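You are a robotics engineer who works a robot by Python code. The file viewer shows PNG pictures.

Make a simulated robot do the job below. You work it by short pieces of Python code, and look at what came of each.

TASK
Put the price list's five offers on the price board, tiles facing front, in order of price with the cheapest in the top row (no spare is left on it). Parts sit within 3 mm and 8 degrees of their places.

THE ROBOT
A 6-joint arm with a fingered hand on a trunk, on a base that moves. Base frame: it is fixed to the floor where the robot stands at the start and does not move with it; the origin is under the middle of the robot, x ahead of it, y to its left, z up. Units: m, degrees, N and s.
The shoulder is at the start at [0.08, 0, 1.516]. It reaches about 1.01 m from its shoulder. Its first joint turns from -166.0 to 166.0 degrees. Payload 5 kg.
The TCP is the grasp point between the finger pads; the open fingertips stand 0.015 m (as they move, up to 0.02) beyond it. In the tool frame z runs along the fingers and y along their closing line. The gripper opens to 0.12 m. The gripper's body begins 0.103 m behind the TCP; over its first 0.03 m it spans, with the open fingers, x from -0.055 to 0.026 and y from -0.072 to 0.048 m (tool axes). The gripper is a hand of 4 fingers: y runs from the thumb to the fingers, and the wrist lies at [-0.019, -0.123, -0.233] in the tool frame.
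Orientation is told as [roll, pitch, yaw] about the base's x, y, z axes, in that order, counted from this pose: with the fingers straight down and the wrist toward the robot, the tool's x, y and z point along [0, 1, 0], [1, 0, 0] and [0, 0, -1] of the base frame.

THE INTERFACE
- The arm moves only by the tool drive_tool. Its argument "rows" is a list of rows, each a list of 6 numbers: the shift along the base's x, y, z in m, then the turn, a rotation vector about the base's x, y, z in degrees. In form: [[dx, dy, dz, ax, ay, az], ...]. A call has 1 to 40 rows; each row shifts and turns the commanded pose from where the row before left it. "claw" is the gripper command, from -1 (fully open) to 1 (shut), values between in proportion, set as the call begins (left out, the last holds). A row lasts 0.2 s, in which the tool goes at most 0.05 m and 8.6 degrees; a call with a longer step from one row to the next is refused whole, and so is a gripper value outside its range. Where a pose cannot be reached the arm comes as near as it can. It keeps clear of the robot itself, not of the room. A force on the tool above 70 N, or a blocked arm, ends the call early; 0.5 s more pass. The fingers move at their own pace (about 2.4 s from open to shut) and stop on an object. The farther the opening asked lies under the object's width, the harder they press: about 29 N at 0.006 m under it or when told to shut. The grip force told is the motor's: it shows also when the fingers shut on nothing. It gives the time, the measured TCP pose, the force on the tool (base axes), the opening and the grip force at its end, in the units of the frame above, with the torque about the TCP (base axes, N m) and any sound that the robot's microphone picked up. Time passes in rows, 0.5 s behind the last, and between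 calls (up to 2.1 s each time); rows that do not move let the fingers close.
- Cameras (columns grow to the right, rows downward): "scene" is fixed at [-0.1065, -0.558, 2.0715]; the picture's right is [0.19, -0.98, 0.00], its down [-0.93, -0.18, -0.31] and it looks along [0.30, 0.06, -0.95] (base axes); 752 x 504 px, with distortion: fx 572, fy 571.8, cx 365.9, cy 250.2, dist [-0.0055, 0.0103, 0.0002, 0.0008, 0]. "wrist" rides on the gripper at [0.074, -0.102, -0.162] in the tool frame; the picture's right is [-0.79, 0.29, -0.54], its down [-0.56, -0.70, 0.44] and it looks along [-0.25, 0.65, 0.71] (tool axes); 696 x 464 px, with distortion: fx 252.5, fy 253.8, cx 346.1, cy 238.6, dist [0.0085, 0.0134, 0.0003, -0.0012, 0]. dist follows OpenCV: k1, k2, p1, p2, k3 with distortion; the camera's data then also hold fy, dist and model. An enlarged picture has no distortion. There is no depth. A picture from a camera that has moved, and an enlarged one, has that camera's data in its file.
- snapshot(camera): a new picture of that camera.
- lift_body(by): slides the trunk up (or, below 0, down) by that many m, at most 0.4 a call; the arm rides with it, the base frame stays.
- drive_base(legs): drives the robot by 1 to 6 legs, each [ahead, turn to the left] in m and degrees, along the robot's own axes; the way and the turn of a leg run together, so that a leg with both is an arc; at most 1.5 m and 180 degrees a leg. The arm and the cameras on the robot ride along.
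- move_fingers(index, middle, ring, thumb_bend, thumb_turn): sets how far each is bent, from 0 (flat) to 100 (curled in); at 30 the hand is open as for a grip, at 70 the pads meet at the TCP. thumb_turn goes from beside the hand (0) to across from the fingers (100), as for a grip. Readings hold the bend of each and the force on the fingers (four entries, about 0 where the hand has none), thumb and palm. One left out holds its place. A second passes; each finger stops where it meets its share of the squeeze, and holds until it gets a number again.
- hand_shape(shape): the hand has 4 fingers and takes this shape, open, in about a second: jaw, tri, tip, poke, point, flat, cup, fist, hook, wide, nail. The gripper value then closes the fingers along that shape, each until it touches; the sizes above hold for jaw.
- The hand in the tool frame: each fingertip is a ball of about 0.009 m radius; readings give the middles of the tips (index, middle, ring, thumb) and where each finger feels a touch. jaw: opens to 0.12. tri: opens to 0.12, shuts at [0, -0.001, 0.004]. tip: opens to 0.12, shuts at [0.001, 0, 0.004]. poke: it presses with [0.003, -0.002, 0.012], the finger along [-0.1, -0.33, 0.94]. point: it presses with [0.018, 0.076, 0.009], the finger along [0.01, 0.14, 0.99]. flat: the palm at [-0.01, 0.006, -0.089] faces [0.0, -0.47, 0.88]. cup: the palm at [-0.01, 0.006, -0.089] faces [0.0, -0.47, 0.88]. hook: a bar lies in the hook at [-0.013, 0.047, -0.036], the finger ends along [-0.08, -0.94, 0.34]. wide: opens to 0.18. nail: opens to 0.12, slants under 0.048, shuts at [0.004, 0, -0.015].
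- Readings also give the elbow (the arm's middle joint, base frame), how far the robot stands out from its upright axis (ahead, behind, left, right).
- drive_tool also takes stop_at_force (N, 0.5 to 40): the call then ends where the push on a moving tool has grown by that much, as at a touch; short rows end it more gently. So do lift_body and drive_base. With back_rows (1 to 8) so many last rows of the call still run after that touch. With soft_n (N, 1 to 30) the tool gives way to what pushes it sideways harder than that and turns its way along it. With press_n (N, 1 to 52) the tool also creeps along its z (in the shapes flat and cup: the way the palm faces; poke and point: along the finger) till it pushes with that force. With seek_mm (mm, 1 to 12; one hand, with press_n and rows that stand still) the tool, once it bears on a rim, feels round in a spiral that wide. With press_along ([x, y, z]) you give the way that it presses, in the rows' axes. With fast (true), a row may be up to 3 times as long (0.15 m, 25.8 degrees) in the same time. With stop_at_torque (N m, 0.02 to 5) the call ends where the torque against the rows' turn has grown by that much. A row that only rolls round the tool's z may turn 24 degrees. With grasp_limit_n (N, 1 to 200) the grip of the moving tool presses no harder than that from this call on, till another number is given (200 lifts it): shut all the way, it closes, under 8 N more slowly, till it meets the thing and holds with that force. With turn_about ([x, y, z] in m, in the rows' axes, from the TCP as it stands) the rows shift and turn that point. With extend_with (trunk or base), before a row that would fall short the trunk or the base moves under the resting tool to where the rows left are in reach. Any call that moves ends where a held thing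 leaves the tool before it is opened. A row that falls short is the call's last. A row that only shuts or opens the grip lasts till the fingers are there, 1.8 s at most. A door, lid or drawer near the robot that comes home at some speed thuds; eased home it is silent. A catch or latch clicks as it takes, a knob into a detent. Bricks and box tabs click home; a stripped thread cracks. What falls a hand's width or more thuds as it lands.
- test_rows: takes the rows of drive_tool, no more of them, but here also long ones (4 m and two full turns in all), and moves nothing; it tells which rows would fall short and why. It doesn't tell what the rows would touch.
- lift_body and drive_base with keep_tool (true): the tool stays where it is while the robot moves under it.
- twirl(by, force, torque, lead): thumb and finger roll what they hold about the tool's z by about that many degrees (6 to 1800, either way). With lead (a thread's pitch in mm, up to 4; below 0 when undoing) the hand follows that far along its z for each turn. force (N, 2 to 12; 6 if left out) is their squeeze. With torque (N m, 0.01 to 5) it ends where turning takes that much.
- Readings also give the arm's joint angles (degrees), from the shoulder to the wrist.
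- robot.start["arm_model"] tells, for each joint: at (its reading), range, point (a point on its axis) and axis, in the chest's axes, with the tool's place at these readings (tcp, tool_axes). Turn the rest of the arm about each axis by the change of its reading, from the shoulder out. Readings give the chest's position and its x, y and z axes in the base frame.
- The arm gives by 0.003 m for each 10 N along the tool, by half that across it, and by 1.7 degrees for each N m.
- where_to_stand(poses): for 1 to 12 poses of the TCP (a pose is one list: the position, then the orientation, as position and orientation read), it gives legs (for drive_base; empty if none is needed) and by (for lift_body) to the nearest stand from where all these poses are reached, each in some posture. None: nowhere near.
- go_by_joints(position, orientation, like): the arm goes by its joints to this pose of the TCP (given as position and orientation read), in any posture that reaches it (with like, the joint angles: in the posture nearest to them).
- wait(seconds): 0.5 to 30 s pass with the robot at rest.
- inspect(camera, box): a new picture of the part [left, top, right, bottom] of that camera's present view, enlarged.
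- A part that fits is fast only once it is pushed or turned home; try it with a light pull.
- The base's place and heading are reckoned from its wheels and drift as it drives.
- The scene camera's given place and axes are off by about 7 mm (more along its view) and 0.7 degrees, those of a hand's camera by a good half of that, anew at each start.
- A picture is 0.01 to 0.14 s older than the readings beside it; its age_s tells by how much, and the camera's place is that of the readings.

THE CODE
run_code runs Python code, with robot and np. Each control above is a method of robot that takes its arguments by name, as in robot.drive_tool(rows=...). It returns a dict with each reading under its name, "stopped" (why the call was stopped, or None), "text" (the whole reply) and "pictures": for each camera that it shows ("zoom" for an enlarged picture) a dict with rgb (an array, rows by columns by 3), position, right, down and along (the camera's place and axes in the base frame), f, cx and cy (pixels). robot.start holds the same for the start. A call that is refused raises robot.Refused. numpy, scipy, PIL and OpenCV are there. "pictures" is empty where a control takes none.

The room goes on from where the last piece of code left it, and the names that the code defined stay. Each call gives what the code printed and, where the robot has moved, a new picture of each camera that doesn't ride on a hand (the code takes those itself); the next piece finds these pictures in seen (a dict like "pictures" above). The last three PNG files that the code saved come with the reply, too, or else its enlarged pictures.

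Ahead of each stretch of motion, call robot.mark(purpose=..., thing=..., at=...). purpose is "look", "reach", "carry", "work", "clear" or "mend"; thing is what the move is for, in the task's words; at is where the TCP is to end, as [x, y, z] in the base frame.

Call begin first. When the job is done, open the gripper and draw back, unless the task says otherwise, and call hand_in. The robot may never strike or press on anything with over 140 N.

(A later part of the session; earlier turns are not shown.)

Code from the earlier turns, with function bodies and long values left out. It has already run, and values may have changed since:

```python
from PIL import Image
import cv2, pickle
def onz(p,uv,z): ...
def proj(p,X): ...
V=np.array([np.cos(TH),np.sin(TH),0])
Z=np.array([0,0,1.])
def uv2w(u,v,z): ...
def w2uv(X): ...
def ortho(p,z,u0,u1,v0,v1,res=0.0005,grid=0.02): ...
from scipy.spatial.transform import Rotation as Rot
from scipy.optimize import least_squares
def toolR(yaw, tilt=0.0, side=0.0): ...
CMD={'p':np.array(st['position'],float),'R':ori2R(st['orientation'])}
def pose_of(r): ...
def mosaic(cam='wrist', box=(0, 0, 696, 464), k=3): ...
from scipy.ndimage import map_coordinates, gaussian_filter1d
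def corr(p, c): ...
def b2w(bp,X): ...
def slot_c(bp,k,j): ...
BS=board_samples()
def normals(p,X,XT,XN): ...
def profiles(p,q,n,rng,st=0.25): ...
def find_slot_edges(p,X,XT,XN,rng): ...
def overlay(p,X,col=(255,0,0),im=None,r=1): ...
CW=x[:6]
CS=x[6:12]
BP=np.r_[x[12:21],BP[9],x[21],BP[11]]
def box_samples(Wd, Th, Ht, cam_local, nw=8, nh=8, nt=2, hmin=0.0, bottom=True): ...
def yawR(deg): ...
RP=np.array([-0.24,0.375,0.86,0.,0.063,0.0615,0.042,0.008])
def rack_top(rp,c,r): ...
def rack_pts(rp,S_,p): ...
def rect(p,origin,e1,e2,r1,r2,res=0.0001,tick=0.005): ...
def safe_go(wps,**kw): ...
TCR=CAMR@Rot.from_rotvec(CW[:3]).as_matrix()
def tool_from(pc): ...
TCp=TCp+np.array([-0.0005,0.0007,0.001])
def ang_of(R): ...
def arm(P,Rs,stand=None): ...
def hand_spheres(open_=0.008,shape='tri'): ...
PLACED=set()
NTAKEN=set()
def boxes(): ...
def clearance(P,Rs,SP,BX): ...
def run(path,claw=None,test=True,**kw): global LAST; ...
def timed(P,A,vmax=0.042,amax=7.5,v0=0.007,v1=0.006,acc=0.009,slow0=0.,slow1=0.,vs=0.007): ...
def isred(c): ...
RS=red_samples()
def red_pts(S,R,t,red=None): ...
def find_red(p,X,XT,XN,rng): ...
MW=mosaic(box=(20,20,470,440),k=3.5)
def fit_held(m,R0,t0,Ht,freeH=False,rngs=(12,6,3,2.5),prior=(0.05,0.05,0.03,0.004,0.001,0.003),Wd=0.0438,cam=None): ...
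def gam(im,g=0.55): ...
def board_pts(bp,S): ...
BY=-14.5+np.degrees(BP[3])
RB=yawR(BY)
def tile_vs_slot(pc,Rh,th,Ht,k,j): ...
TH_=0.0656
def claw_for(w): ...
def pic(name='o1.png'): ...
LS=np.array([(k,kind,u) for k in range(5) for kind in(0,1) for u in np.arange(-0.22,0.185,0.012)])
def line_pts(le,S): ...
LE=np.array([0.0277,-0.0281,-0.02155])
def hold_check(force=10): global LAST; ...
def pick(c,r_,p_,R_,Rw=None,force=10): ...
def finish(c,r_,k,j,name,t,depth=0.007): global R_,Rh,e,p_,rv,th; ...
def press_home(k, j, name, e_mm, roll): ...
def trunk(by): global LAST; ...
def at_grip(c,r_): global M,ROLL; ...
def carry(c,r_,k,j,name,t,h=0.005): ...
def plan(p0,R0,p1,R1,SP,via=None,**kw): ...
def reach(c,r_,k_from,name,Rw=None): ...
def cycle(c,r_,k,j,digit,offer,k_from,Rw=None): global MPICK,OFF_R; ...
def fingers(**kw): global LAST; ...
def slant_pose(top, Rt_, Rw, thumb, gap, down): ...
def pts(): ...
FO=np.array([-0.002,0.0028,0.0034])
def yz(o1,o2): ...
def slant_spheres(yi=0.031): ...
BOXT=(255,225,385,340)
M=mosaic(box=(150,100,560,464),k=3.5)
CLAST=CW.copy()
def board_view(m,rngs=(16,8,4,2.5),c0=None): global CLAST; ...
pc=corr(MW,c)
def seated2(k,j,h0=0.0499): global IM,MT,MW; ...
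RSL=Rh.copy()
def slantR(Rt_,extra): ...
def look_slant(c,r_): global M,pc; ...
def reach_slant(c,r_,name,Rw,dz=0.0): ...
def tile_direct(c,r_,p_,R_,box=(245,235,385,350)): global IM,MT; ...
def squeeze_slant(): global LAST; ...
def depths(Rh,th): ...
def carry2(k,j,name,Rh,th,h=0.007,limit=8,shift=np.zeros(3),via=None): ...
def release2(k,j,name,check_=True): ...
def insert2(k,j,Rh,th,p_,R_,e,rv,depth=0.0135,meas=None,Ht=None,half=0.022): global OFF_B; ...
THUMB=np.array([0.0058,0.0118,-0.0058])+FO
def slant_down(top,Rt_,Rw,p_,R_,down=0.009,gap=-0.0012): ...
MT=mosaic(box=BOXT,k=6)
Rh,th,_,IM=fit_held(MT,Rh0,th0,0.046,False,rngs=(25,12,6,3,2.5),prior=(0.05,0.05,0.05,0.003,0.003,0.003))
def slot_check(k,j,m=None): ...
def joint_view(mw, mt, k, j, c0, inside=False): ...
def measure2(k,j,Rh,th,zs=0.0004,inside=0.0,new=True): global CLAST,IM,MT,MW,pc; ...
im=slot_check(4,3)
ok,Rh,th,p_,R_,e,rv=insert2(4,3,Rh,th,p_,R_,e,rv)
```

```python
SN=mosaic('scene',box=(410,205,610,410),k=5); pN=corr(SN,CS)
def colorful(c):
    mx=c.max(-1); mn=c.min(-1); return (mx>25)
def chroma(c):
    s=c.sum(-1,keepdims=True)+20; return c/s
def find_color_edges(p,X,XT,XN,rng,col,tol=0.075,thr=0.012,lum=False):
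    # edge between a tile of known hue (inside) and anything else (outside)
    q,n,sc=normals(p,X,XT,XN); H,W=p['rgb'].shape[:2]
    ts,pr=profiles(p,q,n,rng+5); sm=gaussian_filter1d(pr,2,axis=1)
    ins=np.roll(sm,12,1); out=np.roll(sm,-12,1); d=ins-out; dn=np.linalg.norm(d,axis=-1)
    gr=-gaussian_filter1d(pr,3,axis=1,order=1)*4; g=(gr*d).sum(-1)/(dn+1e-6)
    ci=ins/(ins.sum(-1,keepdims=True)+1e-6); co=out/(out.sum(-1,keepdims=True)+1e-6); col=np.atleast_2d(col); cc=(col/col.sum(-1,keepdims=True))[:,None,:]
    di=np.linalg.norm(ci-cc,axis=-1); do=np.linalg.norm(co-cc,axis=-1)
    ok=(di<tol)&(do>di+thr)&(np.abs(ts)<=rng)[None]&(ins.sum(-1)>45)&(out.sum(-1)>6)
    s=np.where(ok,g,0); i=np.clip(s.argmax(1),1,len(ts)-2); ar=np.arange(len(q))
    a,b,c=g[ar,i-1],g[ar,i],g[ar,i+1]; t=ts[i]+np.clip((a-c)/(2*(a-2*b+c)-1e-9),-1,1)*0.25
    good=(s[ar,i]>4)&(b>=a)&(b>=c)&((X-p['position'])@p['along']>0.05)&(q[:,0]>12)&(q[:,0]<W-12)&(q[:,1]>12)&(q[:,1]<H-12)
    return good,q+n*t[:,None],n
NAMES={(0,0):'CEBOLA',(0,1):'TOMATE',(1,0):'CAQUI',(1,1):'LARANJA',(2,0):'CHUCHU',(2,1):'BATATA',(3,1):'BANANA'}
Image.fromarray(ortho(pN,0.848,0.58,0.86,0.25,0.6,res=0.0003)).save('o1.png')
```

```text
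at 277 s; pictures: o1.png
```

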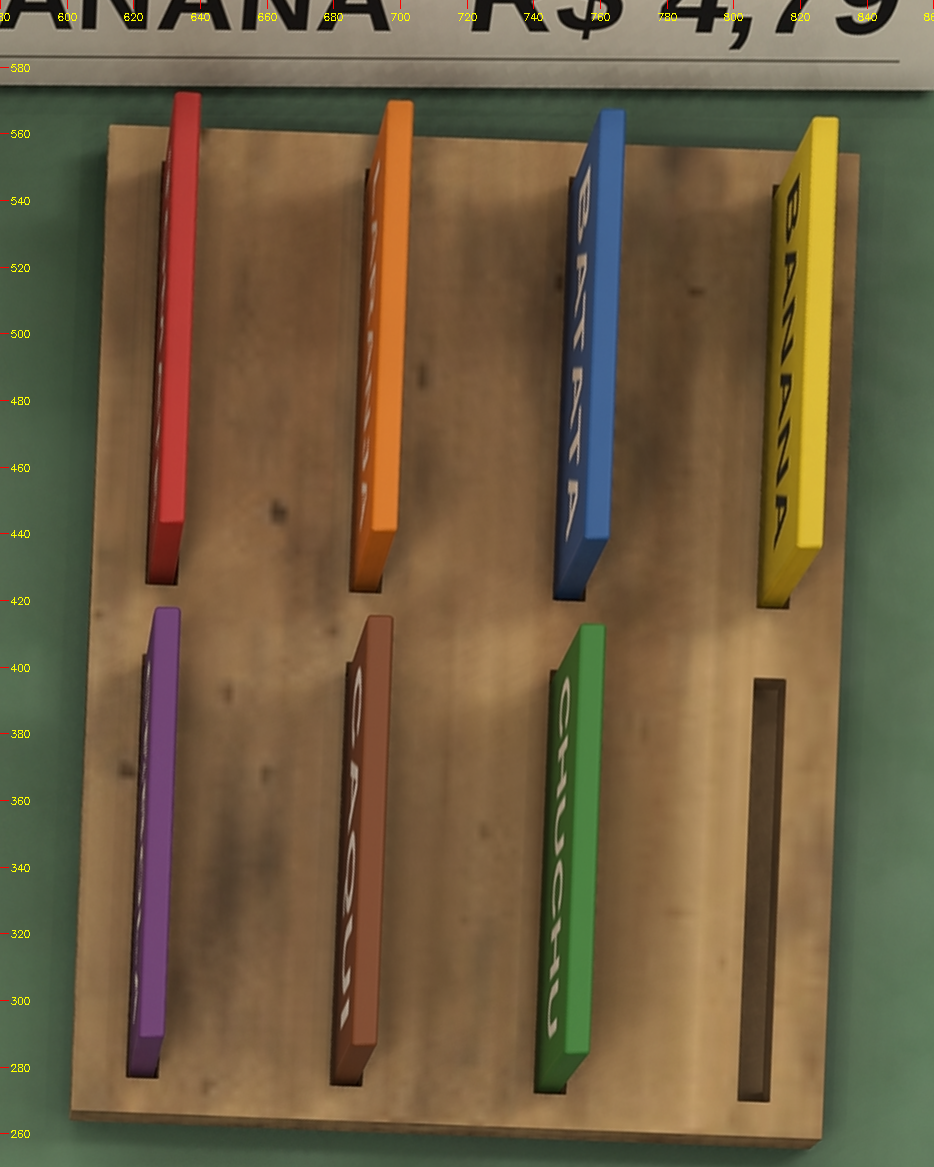

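```python
NP=np.array([0.6278,0.3537,0.848,np.radians(-2.2),0.0638,0.1546,0.1295,0.008])
NY=-104.5+np.degrees(NP[3]); RN=yawR(NY)
PS=[];RS_=[];lab=[]
for k in[(1,0),(0,1),(3,1),(1,1)]:
    for dz in(0.002,0.03): PS.append(rack_top(NP,*k)+Z*dz); RS_.append(toolR(NY,2)); lab.append(NAMES[k])
RSL0=Rot.from_rotvec(RSL[:,1]*np.radians(10)).as_matrix()@RSL   # slanted grip without the sideways lean
print(ang_of(RN@RSL0.T),ang_of(RN@RSL.T))
for dz in(0,0.03):
    R=RN@RSL0.T; PS.append(slant_pose(rack_top(NP,2,0),RN,R,THUMB,0,0.009)+Z*dz); RS_.append(R); lab.append('CHUCHU')
for k in range(4):
    for dz in(0.055,0.09): PS.append(b2w(BP,slot_c(BP,k,0))+Z*dz); RS_.append(toolR(BY,2)); lab.append('row%d'%k)
for dz in(0.052,0.09):
    R=RB@RSL0.T; PS.append(slant_pose(b2w(BP,slot_c(BP,4,0))+Z*dz,RB,R,THUMB,0,0.009)); RS_.append(R); lab.append('row4')
PS=np.array(PS); RS_=np.array(RS_)
def score(bu,bv,h,zc):
    hd=-14.5-h; sh=uv2w(bu,bv,zc)+0.08*np.array([np.cos(np.radians(hd)),np.sin(np.radians(hd)),0]); a=arm(PS,RS_,(sh,hd))
    m=[(0.742-a['D'].max())*600,113-a['J6'].max(),117-np.abs(a['J1']).max(),np.maximum(a['J2']+14,np.abs(a['J1'])-60).min(),144-a['J4'].max(),a['J2'].min()+62]
    return min(m),m,a
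res=[]
for bu in np.arange(0.06,0.5,0.03):
    for bv in np.arange(-0.09,0.1,0.03):
        for h in range(30,125,10):
            for zc in(1.42,1.46,1.502,1.55): s_,m,a=score(bu,bv,h,zc); res.append([s_,bu,bv,h,zc]+m)
res=np.array(res); res=res[np.argsort(-res[:,0])]; print(res[:8].round(2)); r2=res[res[:,4]==1.502]; print(r2[:8].round(2))
```

```text
[-112.957    24.0092    0.1528] [-113.0557   22.9077   10.0926]
[[16.85  0.36 -0.09 50.    1.46 23.01 20.51 21.07 16.85 32.81 58.88]
 [16.6   0.3  -0.06 50.    1.46 20.61 17.89 25.02 16.6  23.42 49.96]
 [16.29  0.33 -0.09 40.    1.46 17.5  19.38 34.75 16.29 27.64 53.99]
 [16.06  0.36 -0.09 40.    1.46 25.06 19.62 31.04 16.06 30.55 56.93]
 [15.87  0.27 -0.03 60.    1.46 21.87 16.71 15.87 15.93 19.49 45.85]
 [15.73  0.33 -0.09 50.    1.46 15.73 20.19 24.64 18.44 29.8  55.95]
 [15.53  0.39 -0.09 50.    1.46 29.64 19.05 17.91 15.53 36.16 61.96]
 [15.34  0.3  -0.06 60.    1.46 18.   18.69 15.34 17.46 25.48 51.93]]
[[15.24  0.39 -0.09 50.    1.5  15.24 24.65 17.91 15.43 41.44 61.69]
 [14.51  0.39 -0.09 40.    1.5  17.51 24.75 27.76 14.51 39.1  59.73]
 [14.41  0.42 -0.09 50.    1.5  20.98 22.46 15.11 14.41 45.14 62.41]
 [14.39  0.33 -0.06 50.    1.5  14.39 24.24 20.95 14.53 31.55 52.63]
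 [13.97  0.39 -0.09 30.    1.5  18.47 25.15 37.99 13.97 36.88 57.79]
 [13.92  0.33 -0.06 40.    1.5  15.9  23.64 30.9  13.92 29.53 50.67]
 [13.37  0.42 -0.09 40.    1.5  23.53 22.52 24.86 13.37 42.68 61.37]
 [12.89  0.3  -0.03 50.    1.5  18.5  22.62 20.78 12.89 25.61 46.65]]
at 277 s; pictures: none, as the robot has not moved
```

```python
SL=robot.inspect(camera='scene',box=[450,105,665,275])['pictures']['zoom']; pL=corr(SL,CS)
bl,br=w2uv(onz(pL,[(77,318),(473,488)],0.78)); print('bottom',bl,br)
for z in(0.98,1.0,1.02,1.04): tl,tr=w2uv(onz(pL,[(201,28),(668,214)],z)); print(z,tl,tr,'width',np.linalg.norm(tr-tl).round(4),np.linalg.norm(br-bl).round(4))
def arc_end(h0,L,turn):
    t=np.linspace(0,1,200); h=np.radians(h0-turn*t); return L*np.sin(h).mean(),L*np.cos(h).mean(),h0-turn
for h0,L,turn in((100,0.28,42),(108,0.30,52),(112,0.31,56),(105,0.30,45)):
    bu,bv,h=arc_end(h0,L,turn); s_,m,a=score(bu,bv,h,1.502); print((h0,L,turn),np.round([bu,bv,h],3),np.round(m,1))
```

```text
bottom [0.5397 0.6053 0.78  ] [0.8791 0.6042 0.78  ]
0.98 [0.5386 0.7686 0.98  ] [0.8915 0.7682 0.98  ] width 0.3529 0.3393
1.0 [0.539  0.7552 1.    ] [0.8854 0.7548 1.    ] width 0.3464 0.3393
1.02 [0.5394 0.7418 1.02  ] [0.8793 0.7414 1.02  ] width 0.3399 0.3393
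1.04 [0.5398 0.7284 1.04  ] [0.8733 0.728  1.04  ] width 0.3334 0.3393
(100, 0.28, 42) [ 0.269  0.052 58.   ] [38.2 19.7  2.8  6.8 15.1 37.2]
(108, 0.3, 52) [ 0.287  0.04  56.   ] [40.  19.7  4.5  6.3 17.5 40. ]
(112, 0.31, 56) [ 0.296  0.031 56.   ] [39.4 19.9  5.1  6.5 19.3 41.9]
(105, 0.3, 45) [ 0.29   0.038 60.   ] [39.3 19.8  1.1  6.6 18.7 41.3]
at 277 s; pictures: 1894_zoom.png
```

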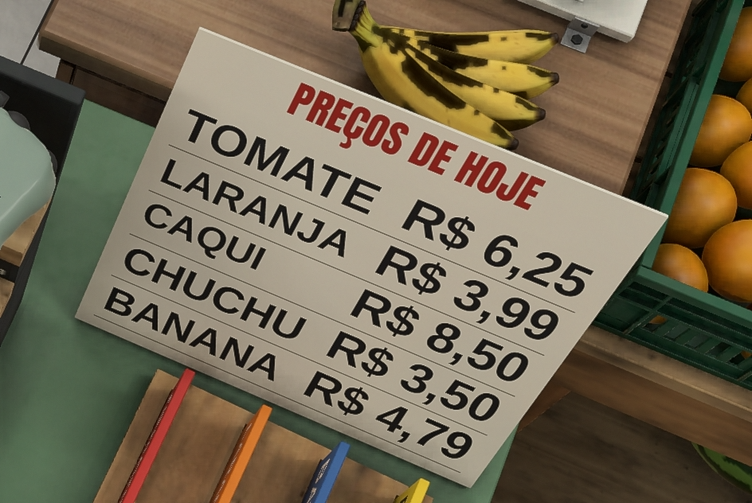

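```python
SZ=robot.inspect(camera='scene',box=[320,130,460,260])['pictures']['zoom']; c_=corr(SZ,CS)
p_,R_=tool_from(corr(MW,CLAST))
cam=p_+R_@TCp; ax=R_@TCR
pts=[cam]+[cam-ax[:,2]*d for d in(0.01,0.02,0.03,0.04)]
im=overlay(c_,np.array(pts),r=2)
SPx=slant_spheres(0.035)
for s_ in SPx[-4:]:
    X=p_+R_@s_[:3]; q=proj(c_,X)[0]; cv2.circle(im,(int(q[0]),int(q[1])),int(s_[3]*c_['f']/((X-c_['position'])@c_['along'])),(255,255,0),1)
Image.fromarray(gam(cv2.resize(im,None,fx=1.7,fy=1.7,interpolation=cv2.INTER_CUBIC),0.7)).save('o1.png')
```

```text
at 277 s; pictures: o1.png
```

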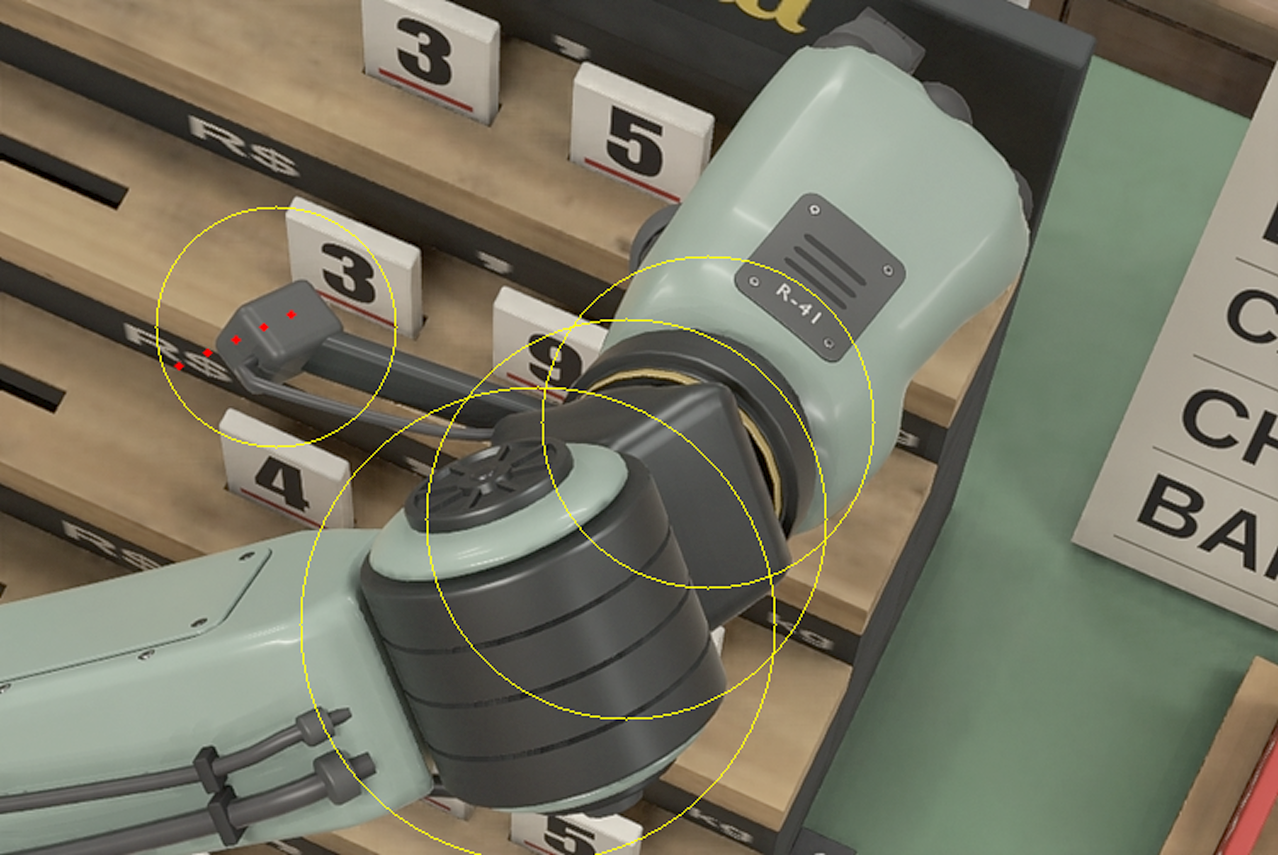

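```python
_hs=hand_spheres; _ss=slant_spheres
def hand_spheres(open_=0.008,shape='tri'):
    S_=_hs(open_,shape); S_[:,:3]+=FO; S_[-1]=[0.079,-0.110,-0.170,0.021]; S_[-2,3]=0.06; return S_
def slant_spheres(yi=0.031):
    S_=_ss(yi); S_[-1]=[0.079,-0.110,-0.170,0.021]; S_[-2,3]=0.06; return S_
_boxes=boxes
def boxes():
    c,R,h=_boxes(); c=c.copy(); R=R.copy(); h=h.copy()
    a=np.arctan2(0.137,0.24); c[-1]=uv2w(0.71,0.6735+0.01,0.9-0.005); R[-1]=yawR(-14.5)@Rot.from_rotvec([-a,0,0]).as_matrix(); h[-1]=[0.172,0.012,0.14]
    return c,R,h
def arm_clear(path,stand=None):
    P_=np.array([p for p,R in path]); Rs=np.array([R for p,R in path]); a=arm(P_,Rs,stand); BX=boxes(); out=[]
    for t in(0.15,0.35,0.55,0.75,1.0):
        X=a['wrist']*(1-t)+a['elbow']*t; out.append(clearance(X,Rs,np.array([[0,0,0,0.05+0.02*t]]),BX).min())
    return min(out)
print(w2uv(boxes()[0][-1]+boxes()[1][-1]@np.array([0,-0.012,0.14])))
RN_T=toolR(NY-1.0,1.5)
pwait=rack_top(NP,1,0)+uv2w(-0.03,0,0.10)
d0=(Z*0.3-V)/np.linalg.norm(Z*0.3-V)
Pd,Ad,bad=plan(CMD['p'],CMD['R'],pwait,RN_T,slant_spheres(0.036),via=np.array([uv2w(0.52,0.44,1.08)]),margin=0.025,d0=d0,lead=(0.0,0.0)); assert bad<0.003
path=timed(Pd,Ad); print('arm clearance',arm_clear(path))
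# arm during the drive
legs=[[0.0,-(14.5+110)],[0.305,54]]
for ph,t in[(0,t) for t in np.linspace(0,1,6)]+[(1,t) for t in np.linspace(0.2,1,5)]:
    bu,bv,h=(0,0,-14.5+124.5*t) if ph==0 else arc_end(110,0.305*t,54*t)
    hd=-14.5-h; sh=uv2w(bu,bv,1.502)+0.08*np.array([np.cos(np.radians(hd)),np.sin(np.radians(hd)),0]); a=arm(pwait[None],RN_T[None],(sh,hd))
    print(np.round([bu,bv,h],2),{k:round(float(a[k][0]),2) for k in('J1','J2','J6','D')})
robot.mark(purpose='reach',thing='name tile CAQUI',at=[float(x) for x in rack_top(NP,1,0)])
r=run(path)
```

```text
[0.71   0.7425 1.0225]
plan: len 0.32 worst short 0.0000 J2min 20 J6max 80.1 J1 77..79 Dmax 0.691 zmax 1.089
arm clearance 0.20092037770425297
[  0.    0.  -14.5] {'J1': 79.13, 'J2': 35.67, 'J6': 60.42, 'D': 0.69}
[ 0.   0.  10.4] {'J1': 52.88, 'J2': 30.0, 'J6': 64.82, 'D': 0.66}
[ 0.   0.  35.3] {'J1': 25.28, 'J2': 26.45, 'J6': 67.96, 'D': 0.64}
[ 0.   0.  60.2] {'J1': -3.12, 'J2': 25.4, 'J6': 69.86, 'D': 0.64}
[ 0.   0.  85.1] {'J1': -31.42, 'J2': 27.02, 'J6': 70.29, 'D': 0.65}
[  0.   0. 110.] {'J1': -58.76, 'J2': 31.07, 'J6': 68.86, 'D': 0.67}
[ 0.06 -0.02 99.2 ] {'J1': -52.2, 'J2': 23.52, 'J6': 75.12, 'D': 0.63}
[ 0.12 -0.02 88.4 ] {'J1': -45.42, 'J2': 16.01, 'J6': 80.35, 'D': 0.59}
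[ 0.18 -0.01 77.6 ] {'J1': -38.29, 'J2': 8.32, 'J6': 84.54, 'D': 0.54}
[ 0.24  0.01 66.8 ] {'J1': -30.63, 'J2': 0.28, 'J6': 87.49, 'D': 0.49}
[ 0.29  0.04 56.  ] {'J1': -22.09, 'J2': -8.26, 'J6': 88.83, 'D': 0.45}
t 280.6 uvz [0.6614 0.354  0.9485] ori [-0.1, -1.5, -107.9] F [-0.2, -0.4, -0.5] grip 0.0179 0.0 ff [0.0, 0.0, 0.0, 0.0, 0.0, 0.1] stop None q [78.9, 35.8, 0.0, 57.8, -20.3, -60.4, 33.8] chest z 1.5023
at 281 s; pictures: scene
```

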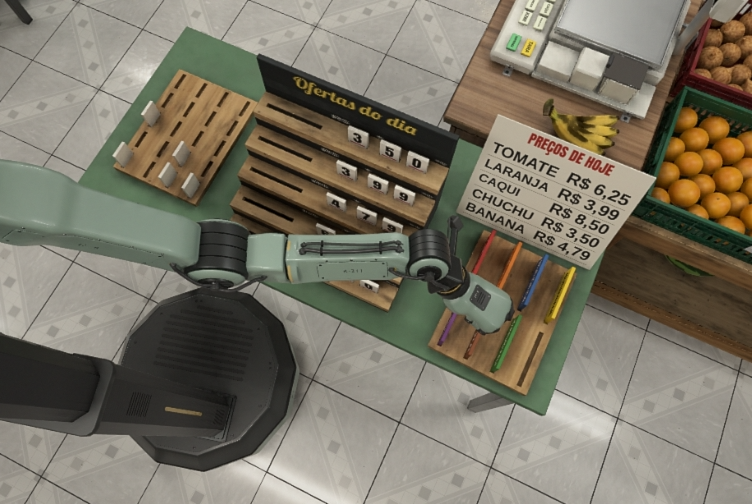

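```python
MN=mosaic(box=(60,60,520,464),k=3); pn=corr(MN,CW)
def name_samples(np_,p,skip=()):
    Rr=yawR(-104.5+np.degrees(np_[3])); out=[]
    for k in NAMES:
        if k in NTAKEN or k in skip: continue
        t=rack_top(np_,*k); S_=box_samples(np_[6],np_[7],0.05,Rr.T@(p['position']-t),nw=14,nh=7,nt=2,bottom=False)
        out.append(np.c_[S_,np.full(len(S_),k[0]),np.full(len(S_),k[1])])
    return np.vstack(out)
Image.fromarray(gam(overlay(pn,rack_pts(NP,name_samples(NP,pn),pn)[0]),0.8)).save('m.png')
S1=robot.snapshot(camera='scene')['pictures']['scene']; c1=corr(S1,CS)
for z in(0.1,0.2): print(z,np.linalg.norm(onz(c1,[(300,365),(284,313),(255,291),(212,289),(271,444),(210,470),(150,460),(296,400)],z)[:,:2],axis=1).round(3))
print('leg',w2uv(onz(c1,[(189,271),(472,408)],0.0)))
```

```text
0.1 [0.305 0.323 0.324 0.303 0.308 0.299 0.318 0.304]
0.2 [0.315 0.32  0.31  0.276 0.319 0.297 0.298 0.317]
leg [[-0.2947  0.3007  0.    ]
 [ 0.8546  0.29    0.    ]]
at 281 s; pictures: m.png
```

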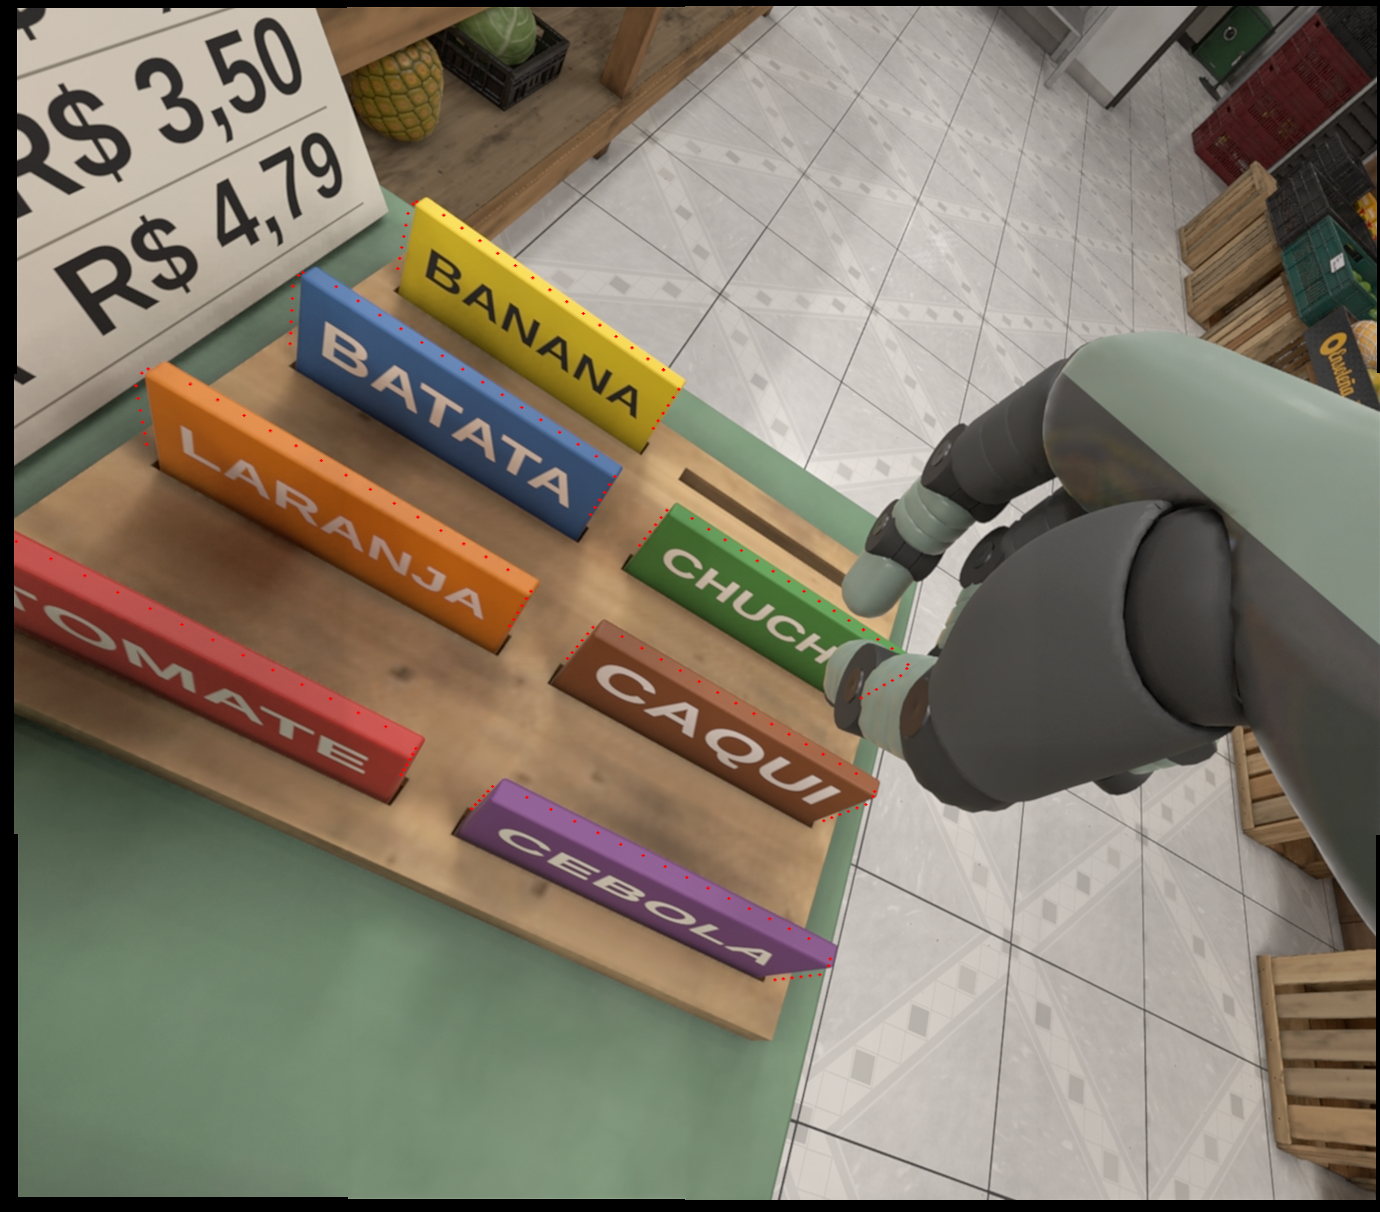

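```python
def sample_col(p,X,r=3):
    q=proj(p,X)[0].round().astype(int); return np.median(p['rgb'][q[1]-r:q[1]+r+1,q[0]-r:q[0]+r+1].reshape(-1,3),0).astype(float)
COL={k:0.5*(sample_col(pn,rack_top(NP,*k)+RN[:,0]*0.03-RN[:,1]*0.004-Z*0.008)+sample_col(pn,rack_top(NP,*k)+RN[:,0]*0.03+RN[:,1]*0.002,1)) for k in NAMES}
COLS={k:sample_col(pN,rack_top(NP,*k),2) for k in NAMES}
print({NAMES[k]:(COL[k].round().tolist(),COLS[k].tolist()) for k in NAMES})
def name_edges(p,np_,rng,cols,skip=()):
    S_=name_samples(np_,p,skip); col=np.array([cols[(int(a),int(b))] for a,b in S_[:,4:6]])
    good,m,n=find_color_edges(p,*rack_pts(np_,S_,p),rng,col,tol=0.09); return S_[good],m[good],n[good]
x=np.r_[NP,np.zeros(6)]
for rng in(12,6,3,2):
    D=[(lambda x:corr(MN,CW+x[8:]),*name_edges(corr(MN,CW+x[8:]),x[:8],rng,COL)),(lambda x:pN,*name_edges(pN,x[:8],rng,COLS))]
    def f(x,raw=False):
        e=[((proj(cf(x),rack_pts(x[:8],S_,cf(x))[0])-m)*n).sum(1) for cf,S_,m,n in D]
        if raw: return e
        e=np.concatenate(e); sc=max(0.5,rng/4)
        return np.r_[np.sign(e)*np.sqrt(np.log1p((e/sc)**2))*sc,x[8:11]/0.001,x[11:]/0.0007]
    x=least_squares(f,x,x_scale=0.001).x
NP=x[:8]; NY=-104.5+np.degrees(NP[3]); RN=yawR(NY); print((NP*1000).round(2),np.degrees(NP[3]),np.degrees(x[8:11]),x[11:]*1000,[(len(e),np.median(np.abs(e)).round(2)) for e in f(x,True)])
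pn=corr(MN,CW+x[8:]); k=(1,1)
Image.fromarray(np.vstack([rect(pn,rack_top(NP,*k)-RN[:,1]*0.004,RN[:,0],Z,(-0.072,0.072),(-0.062,0.005),res=0.00015) for k in((1,0),(3,1))])).save('o1.png')
```

```text
{'CEBOLA': ([98.0, 58.0, 96.0], [114.0, 70.0, 117.0]), 'TOMATE': ([142.0, 78.0, 70.0], [181.0, 60.0, 54.0]), 'CAQUI': ([118.0, 64.0, 39.0], [129.0, 78.0, 53.0]), 'LARANJA': ([181.0, 93.0, 36.0], [211.0, 120.0, 47.0]), 'CHUCHU': ([66.0, 117.0, 52.0], [76.0, 130.0, 66.0]), 'BATATA': ([59.0, 83.0, 122.0], [66.0, 100.0, 146.0]), 'BANANA': ([206.0, 173.0, 44.0], [219.0, 187.0, 56.0])}
[627.52 353.12 849.06 -39.19  63.85 154.66 129.31   7.64] -2.2453472150441605 [-0.0415 -0.0283  0.0325] [-0.6755  1.2587 -1.5871] [(160, np.float64(0.15)), (190, np.float64(0.18))]
at 281 s; pictures: o1.png
```

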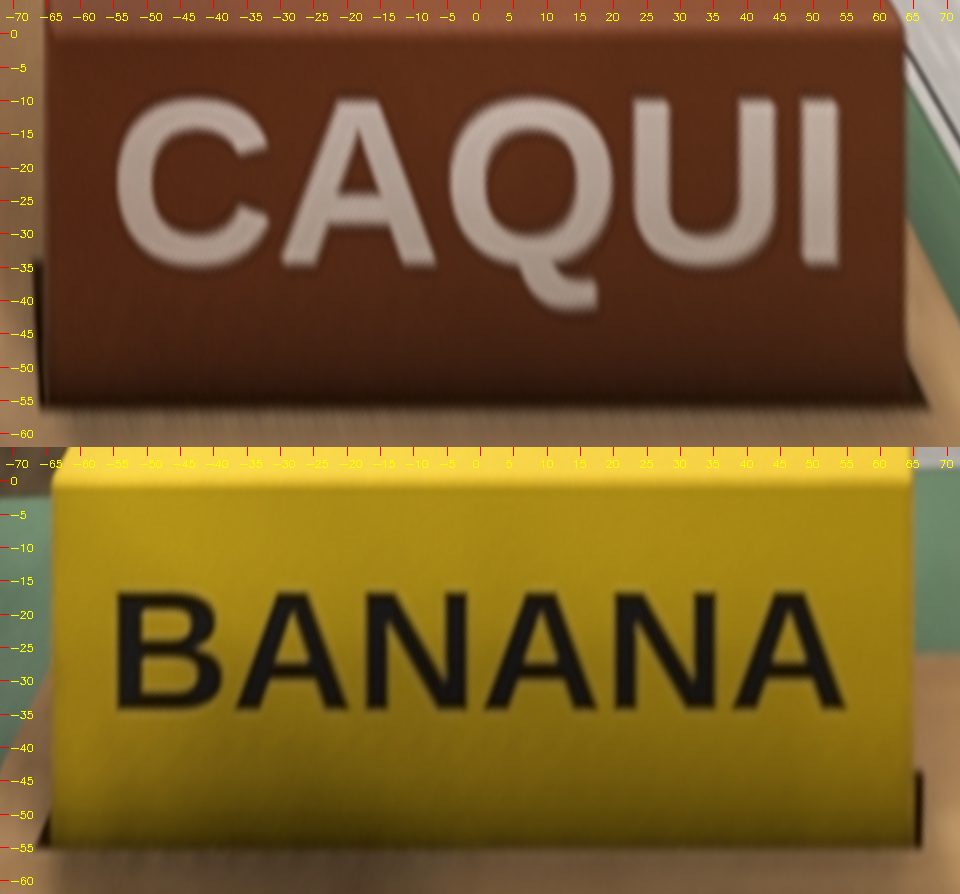

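```python
COL[(0,1)]=np.array([160.,50,42])
robot.mark(purpose='reach',thing='name tile CAQUI',at=[float(x) for x in CMD['p']])
r=robot.drive_base(legs=legs,keep_tool=True); LAST=r; print(r['text'])
print('tool moved by',np.array(r['position'])-CMD['p'])
```

```text
clock: 306.1
position: [0.165, -0.7304, 0.9476]
orientation: [-0.1, -1.3, -108.3]
force: [-0.3, 0.1, -0.2]
moment: [-0.01, 0.01, -0.01]
grip_width: 0.0177
finger_force: 0.0
shape: fingers
bend: [53.0, 86.0, 100.0, 76.0, 100.0]
finger forces: [0.1, 0.0, 0.1, 0.0, 0.1, 0.1]
fingertips: [[0.0084, 0.0352, 0.0044], [-0.0119, -0.0172, -0.0348], [-0.0327, -0.0113, -0.0738], [0.0039, 0.003, -0.0005]]
joint angles: [-17.8, -9.4, 0.0, 120.1, -31.5, -88.0, 51.9]
elbow: [-0.0225, -0.3484, 1.0948]
trunk travel left (down, up): [-0.782, 0.058]
robot x, y, heading: [-0.0309, -0.2905, -68.7]
stands out: [0.543, 0.296, 0.338, 0.338]
chest position: [-0.0324, -0.2934, 1.5022]
chest axes: [[0.3613, -0.9324, -0.0001], [0.9324, 0.3613, -0.0001], [0.0001, -0.0001, 1.0]]
tool moved by [-0.0094 -0.002  -0.0004]
at 306 s; pictures: scene
```

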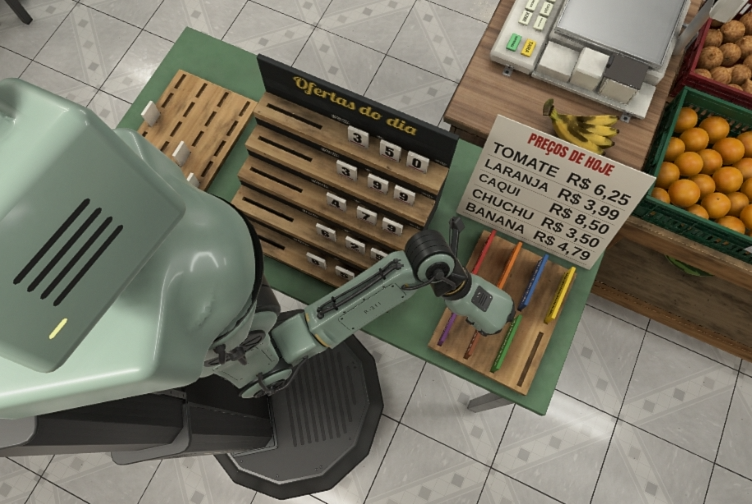

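```python
DN=x[8:].copy()
MN2=mosaic(box=(60,60,520,464),k=3)
def moved(fr,g):
    # frame after a turn g[2] about the world's origin and a shift g[0:2] (u,v)
    fr=fr.copy(); c,s=np.cos(g[2]),np.sin(g[2]); u,v=fr[0],fr[1]; fr[0]=c*u-s*v+g[0]; fr[1]=s*u+c*v+g[1]; fr[3]+=g[2]; return fr
pn2=corr(MN2,CW+DN)
# first guess: the hand did not move
dyaw=Rot.from_matrix(np.array([pn2['right'],pn2['down'],pn2['along']]).T@np.array([pn['right'],pn['down'],pn['along']])).as_rotvec()[2]
a_,b_=w2uv(pn['position']),w2uv(pn2['position']); c,s=np.cos(dyaw),np.sin(dyaw)
g=np.array([b_[0]-(c*a_[0]-s*a_[1]),b_[1]-(s*a_[0]+c*a_[1]),dyaw,0]); print(g)
def mv(fr,g): fr=moved(fr,g); fr[2]+=g[3]; return fr
for rng in(20,12,6,3,2):
    S_,m,n=name_edges(pn2,mv(NP,g),rng,COL); sc=max(0.5,rng/4)
    def f(g):
        e=((proj(pn2,rack_pts(mv(NP,g),S_,pn2)[0])-m)*n).sum(1); return np.r_[np.sign(e)*np.sqrt(np.log1p((e/sc)**2))*sc,g[3]/0.001]
    s_=least_squares(f,g,x_scale=0.001); g=s_.x
print(g,np.degrees(g[2]),len(m),np.median(np.abs(s_.fun)))
Image.fromarray(gam(overlay(pn2,rack_pts(mv(NP,g),name_samples(mv(NP,g),pn2),pn2)[0]),0.8)).save('m.png')
```

```text
[ 0.0027 -0.0049 -0.009   0.    ]
[-0.0015 -0.0024 -0.0114 -0.0015] -0.6527471084090714 176 0.16615507395537862
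at 306 s; pictures: m.png
```

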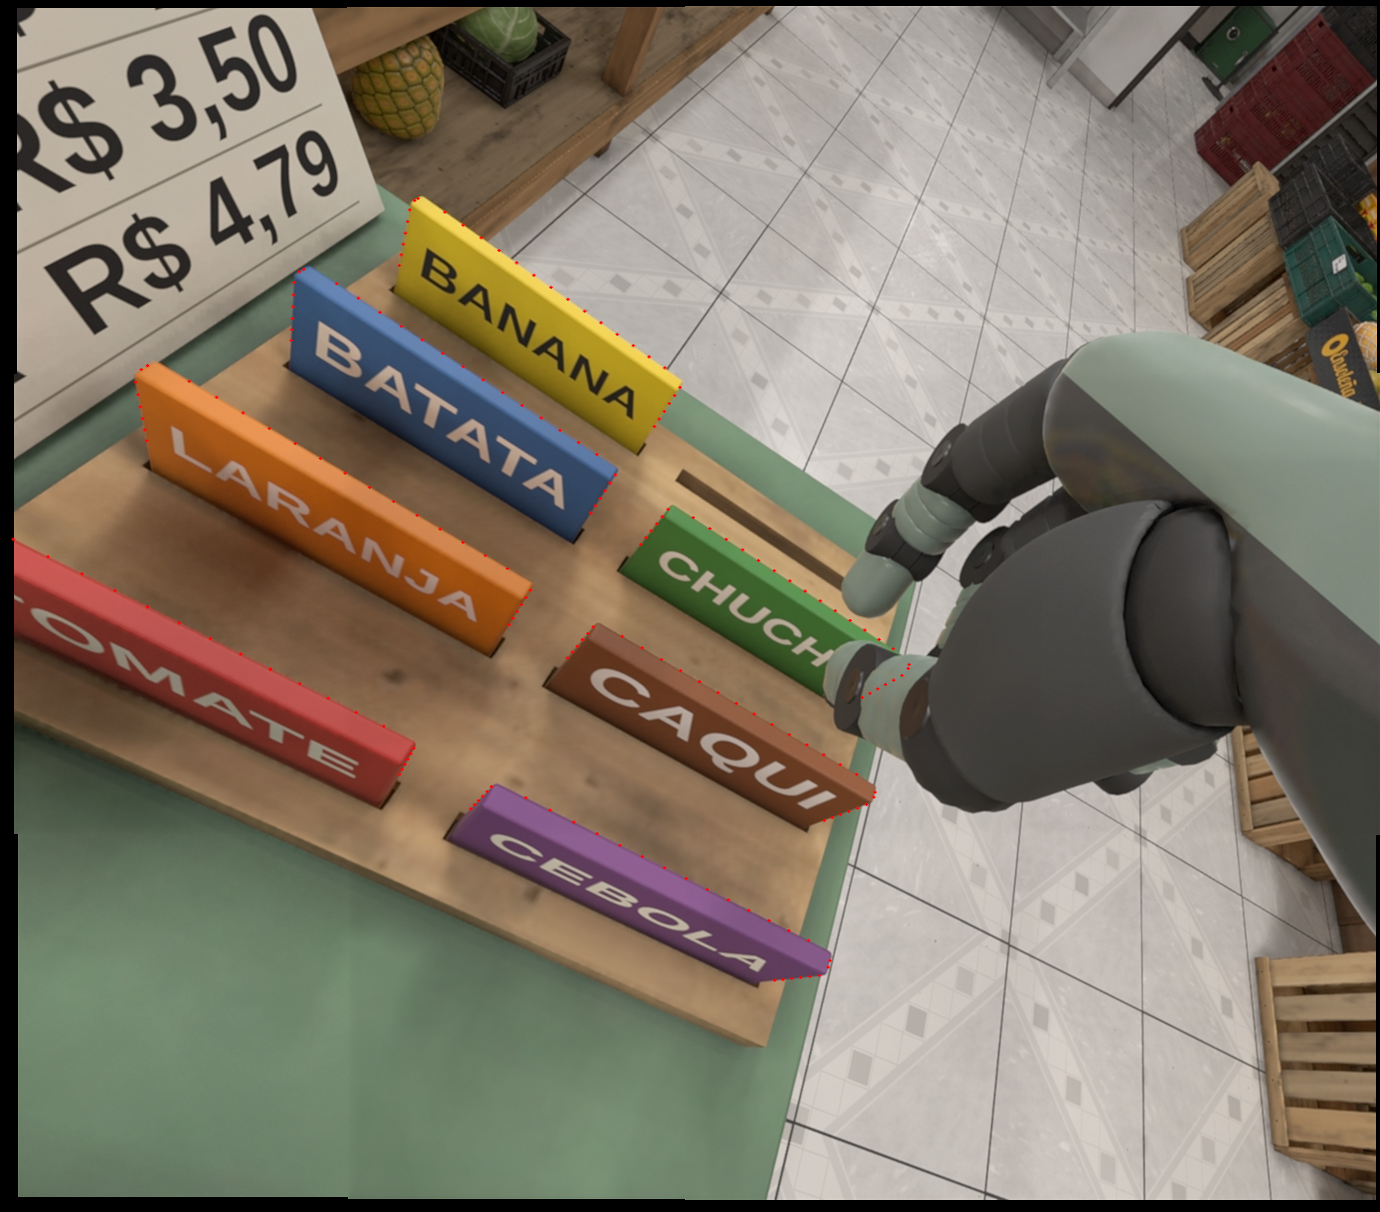

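```python
g[3]*=0.5
BP,RP,NP=mv(BP,g),mv(RP,g),mv(NP,g)
BY=-14.5+np.degrees(BP[3]); RB=yawR(BY); RY=-104.5+np.degrees(RP[3]); RR=yawR(RY); NY=-104.5+np.degrees(NP[3]); RN=yawR(NY)
CMD['p'],CMD['R']=pose_of(LAST)
def name_view(m,c0=None,rngs=(14,7,3,2),skip=()):
    c=np.array(CW+DN if c0 is None else c0); c0=c.copy()
    for rng in rngs:
        S_,mm,n=name_edges(corr(m,c),NP,rng,COL,skip); sc=max(0.5,rng/4)
        def f(x,raw=False):
            p=corr(m,x); e=((proj(p,rack_pts(NP,S_,p)[0])-mm)*n).sum(1)
            return e if raw else np.r_[np.sign(e)*np.sqrt(np.log1p((e/sc)**2))*sc,(x[:3]-c0[:3])/0.002,(x[3:]-c0[3:])/0.001]
        c=least_squares(f,c,x_scale=0.001).x
    return c,len(mm),np.median(np.abs(f(c,True)))
c,n,res=name_view(MN2); p_,R_=tool_from(corr(MN2,c)); OFF_N=p_-CMD['p']; print(n,res,w2uv(OFF_N)*1000,np.degrees(Rot.from_matrix(R_@CMD['R'].T).as_rotvec()))
GRIP_N=np.array([-0.002,0.002,-0.0008])
def look_names(k):
    global M,pc
    M=mosaic(box=(60,60,560,464),k=3.5); c,n,e=name_view(M); pc=corr(M,c); p_,R_=tool_from(pc)
    print('names n',n,'res %.2f'%e,'dc',((c[3:]-CW[3:])*1000).round(1),'tile top in tool',(R_.T@(rack_top(NP,*k)-p_)*1000).round(2),'tool-cmd',(w2uv(p_-CMD['p'])*1000).round(2),np.degrees(Rot.from_matrix(R_@CMD['R'].T).as_rotvec()).round(2))
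    return p_,R_,n,e
Rw=toolR(NY-1.0,1.5); pg=rack_top(NP,1,0)-Rw@GRIP_N
robot.mark(purpose='reach',thing='name tile CAQUI',at=[float(x) for x in pg])
LAST=robot.hand_shape(shape='tri'); print(LAST['bend'],LAST['grip_width'])
r=safe_go([(pg+Z*0.05-OFF_N,Rw,0.02),(pg+Z*0.023-OFF_N,Rw)],claw=claw_for(0.028),step=0.011,nmin=9); print(r['bend'],r['fingertips'])
p_,R_,n,res=look_names((1,0))
Image.fromarray(gam(overlay(pc,rack_pts(NP,name_samples(NP,pc),pc)[0]),0.8)).save('m.png')
```

```text
176 0.156556759818059 [-0.4393  1.2738 -0.95  ] [-0.0199 -0.0274 -0.1482]
[49.0, 51.0, 95.0, 54.0, 100.0] 0.0563
t 309.5 uvz [0.6921 0.3419 0.8709] ori [-0.1, -1.3, -108.3] F [0.2, 0.5, -0.2] grip 0.0267 0.1 ff [0.0, 0.1, 0.1, 0.0, 0.0, 0.1] stop None q [-14.0, -8.7, 0.0, 106.5, -31.1, -75.1, 55.4] chest z 1.5022
[61.0, 61.0, 95.0, 61.0, 100.0] [[0.0117, 0.0231, 0.0047], [-0.0115, 0.0225, 0.0047], [-0.0334, -0.0083, -0.0651], [0.0004, -0.0241, 0.0037]]
names n 140 res 0.16 dc [-0.5  0.  -1.2] tile top in tool [-2.29  2.17 22.37] tool-cmd [-1.14  1.64 -0.79] [ 0.17  0.03 -0.01]
at 310 s; pictures: scene, m.png
```

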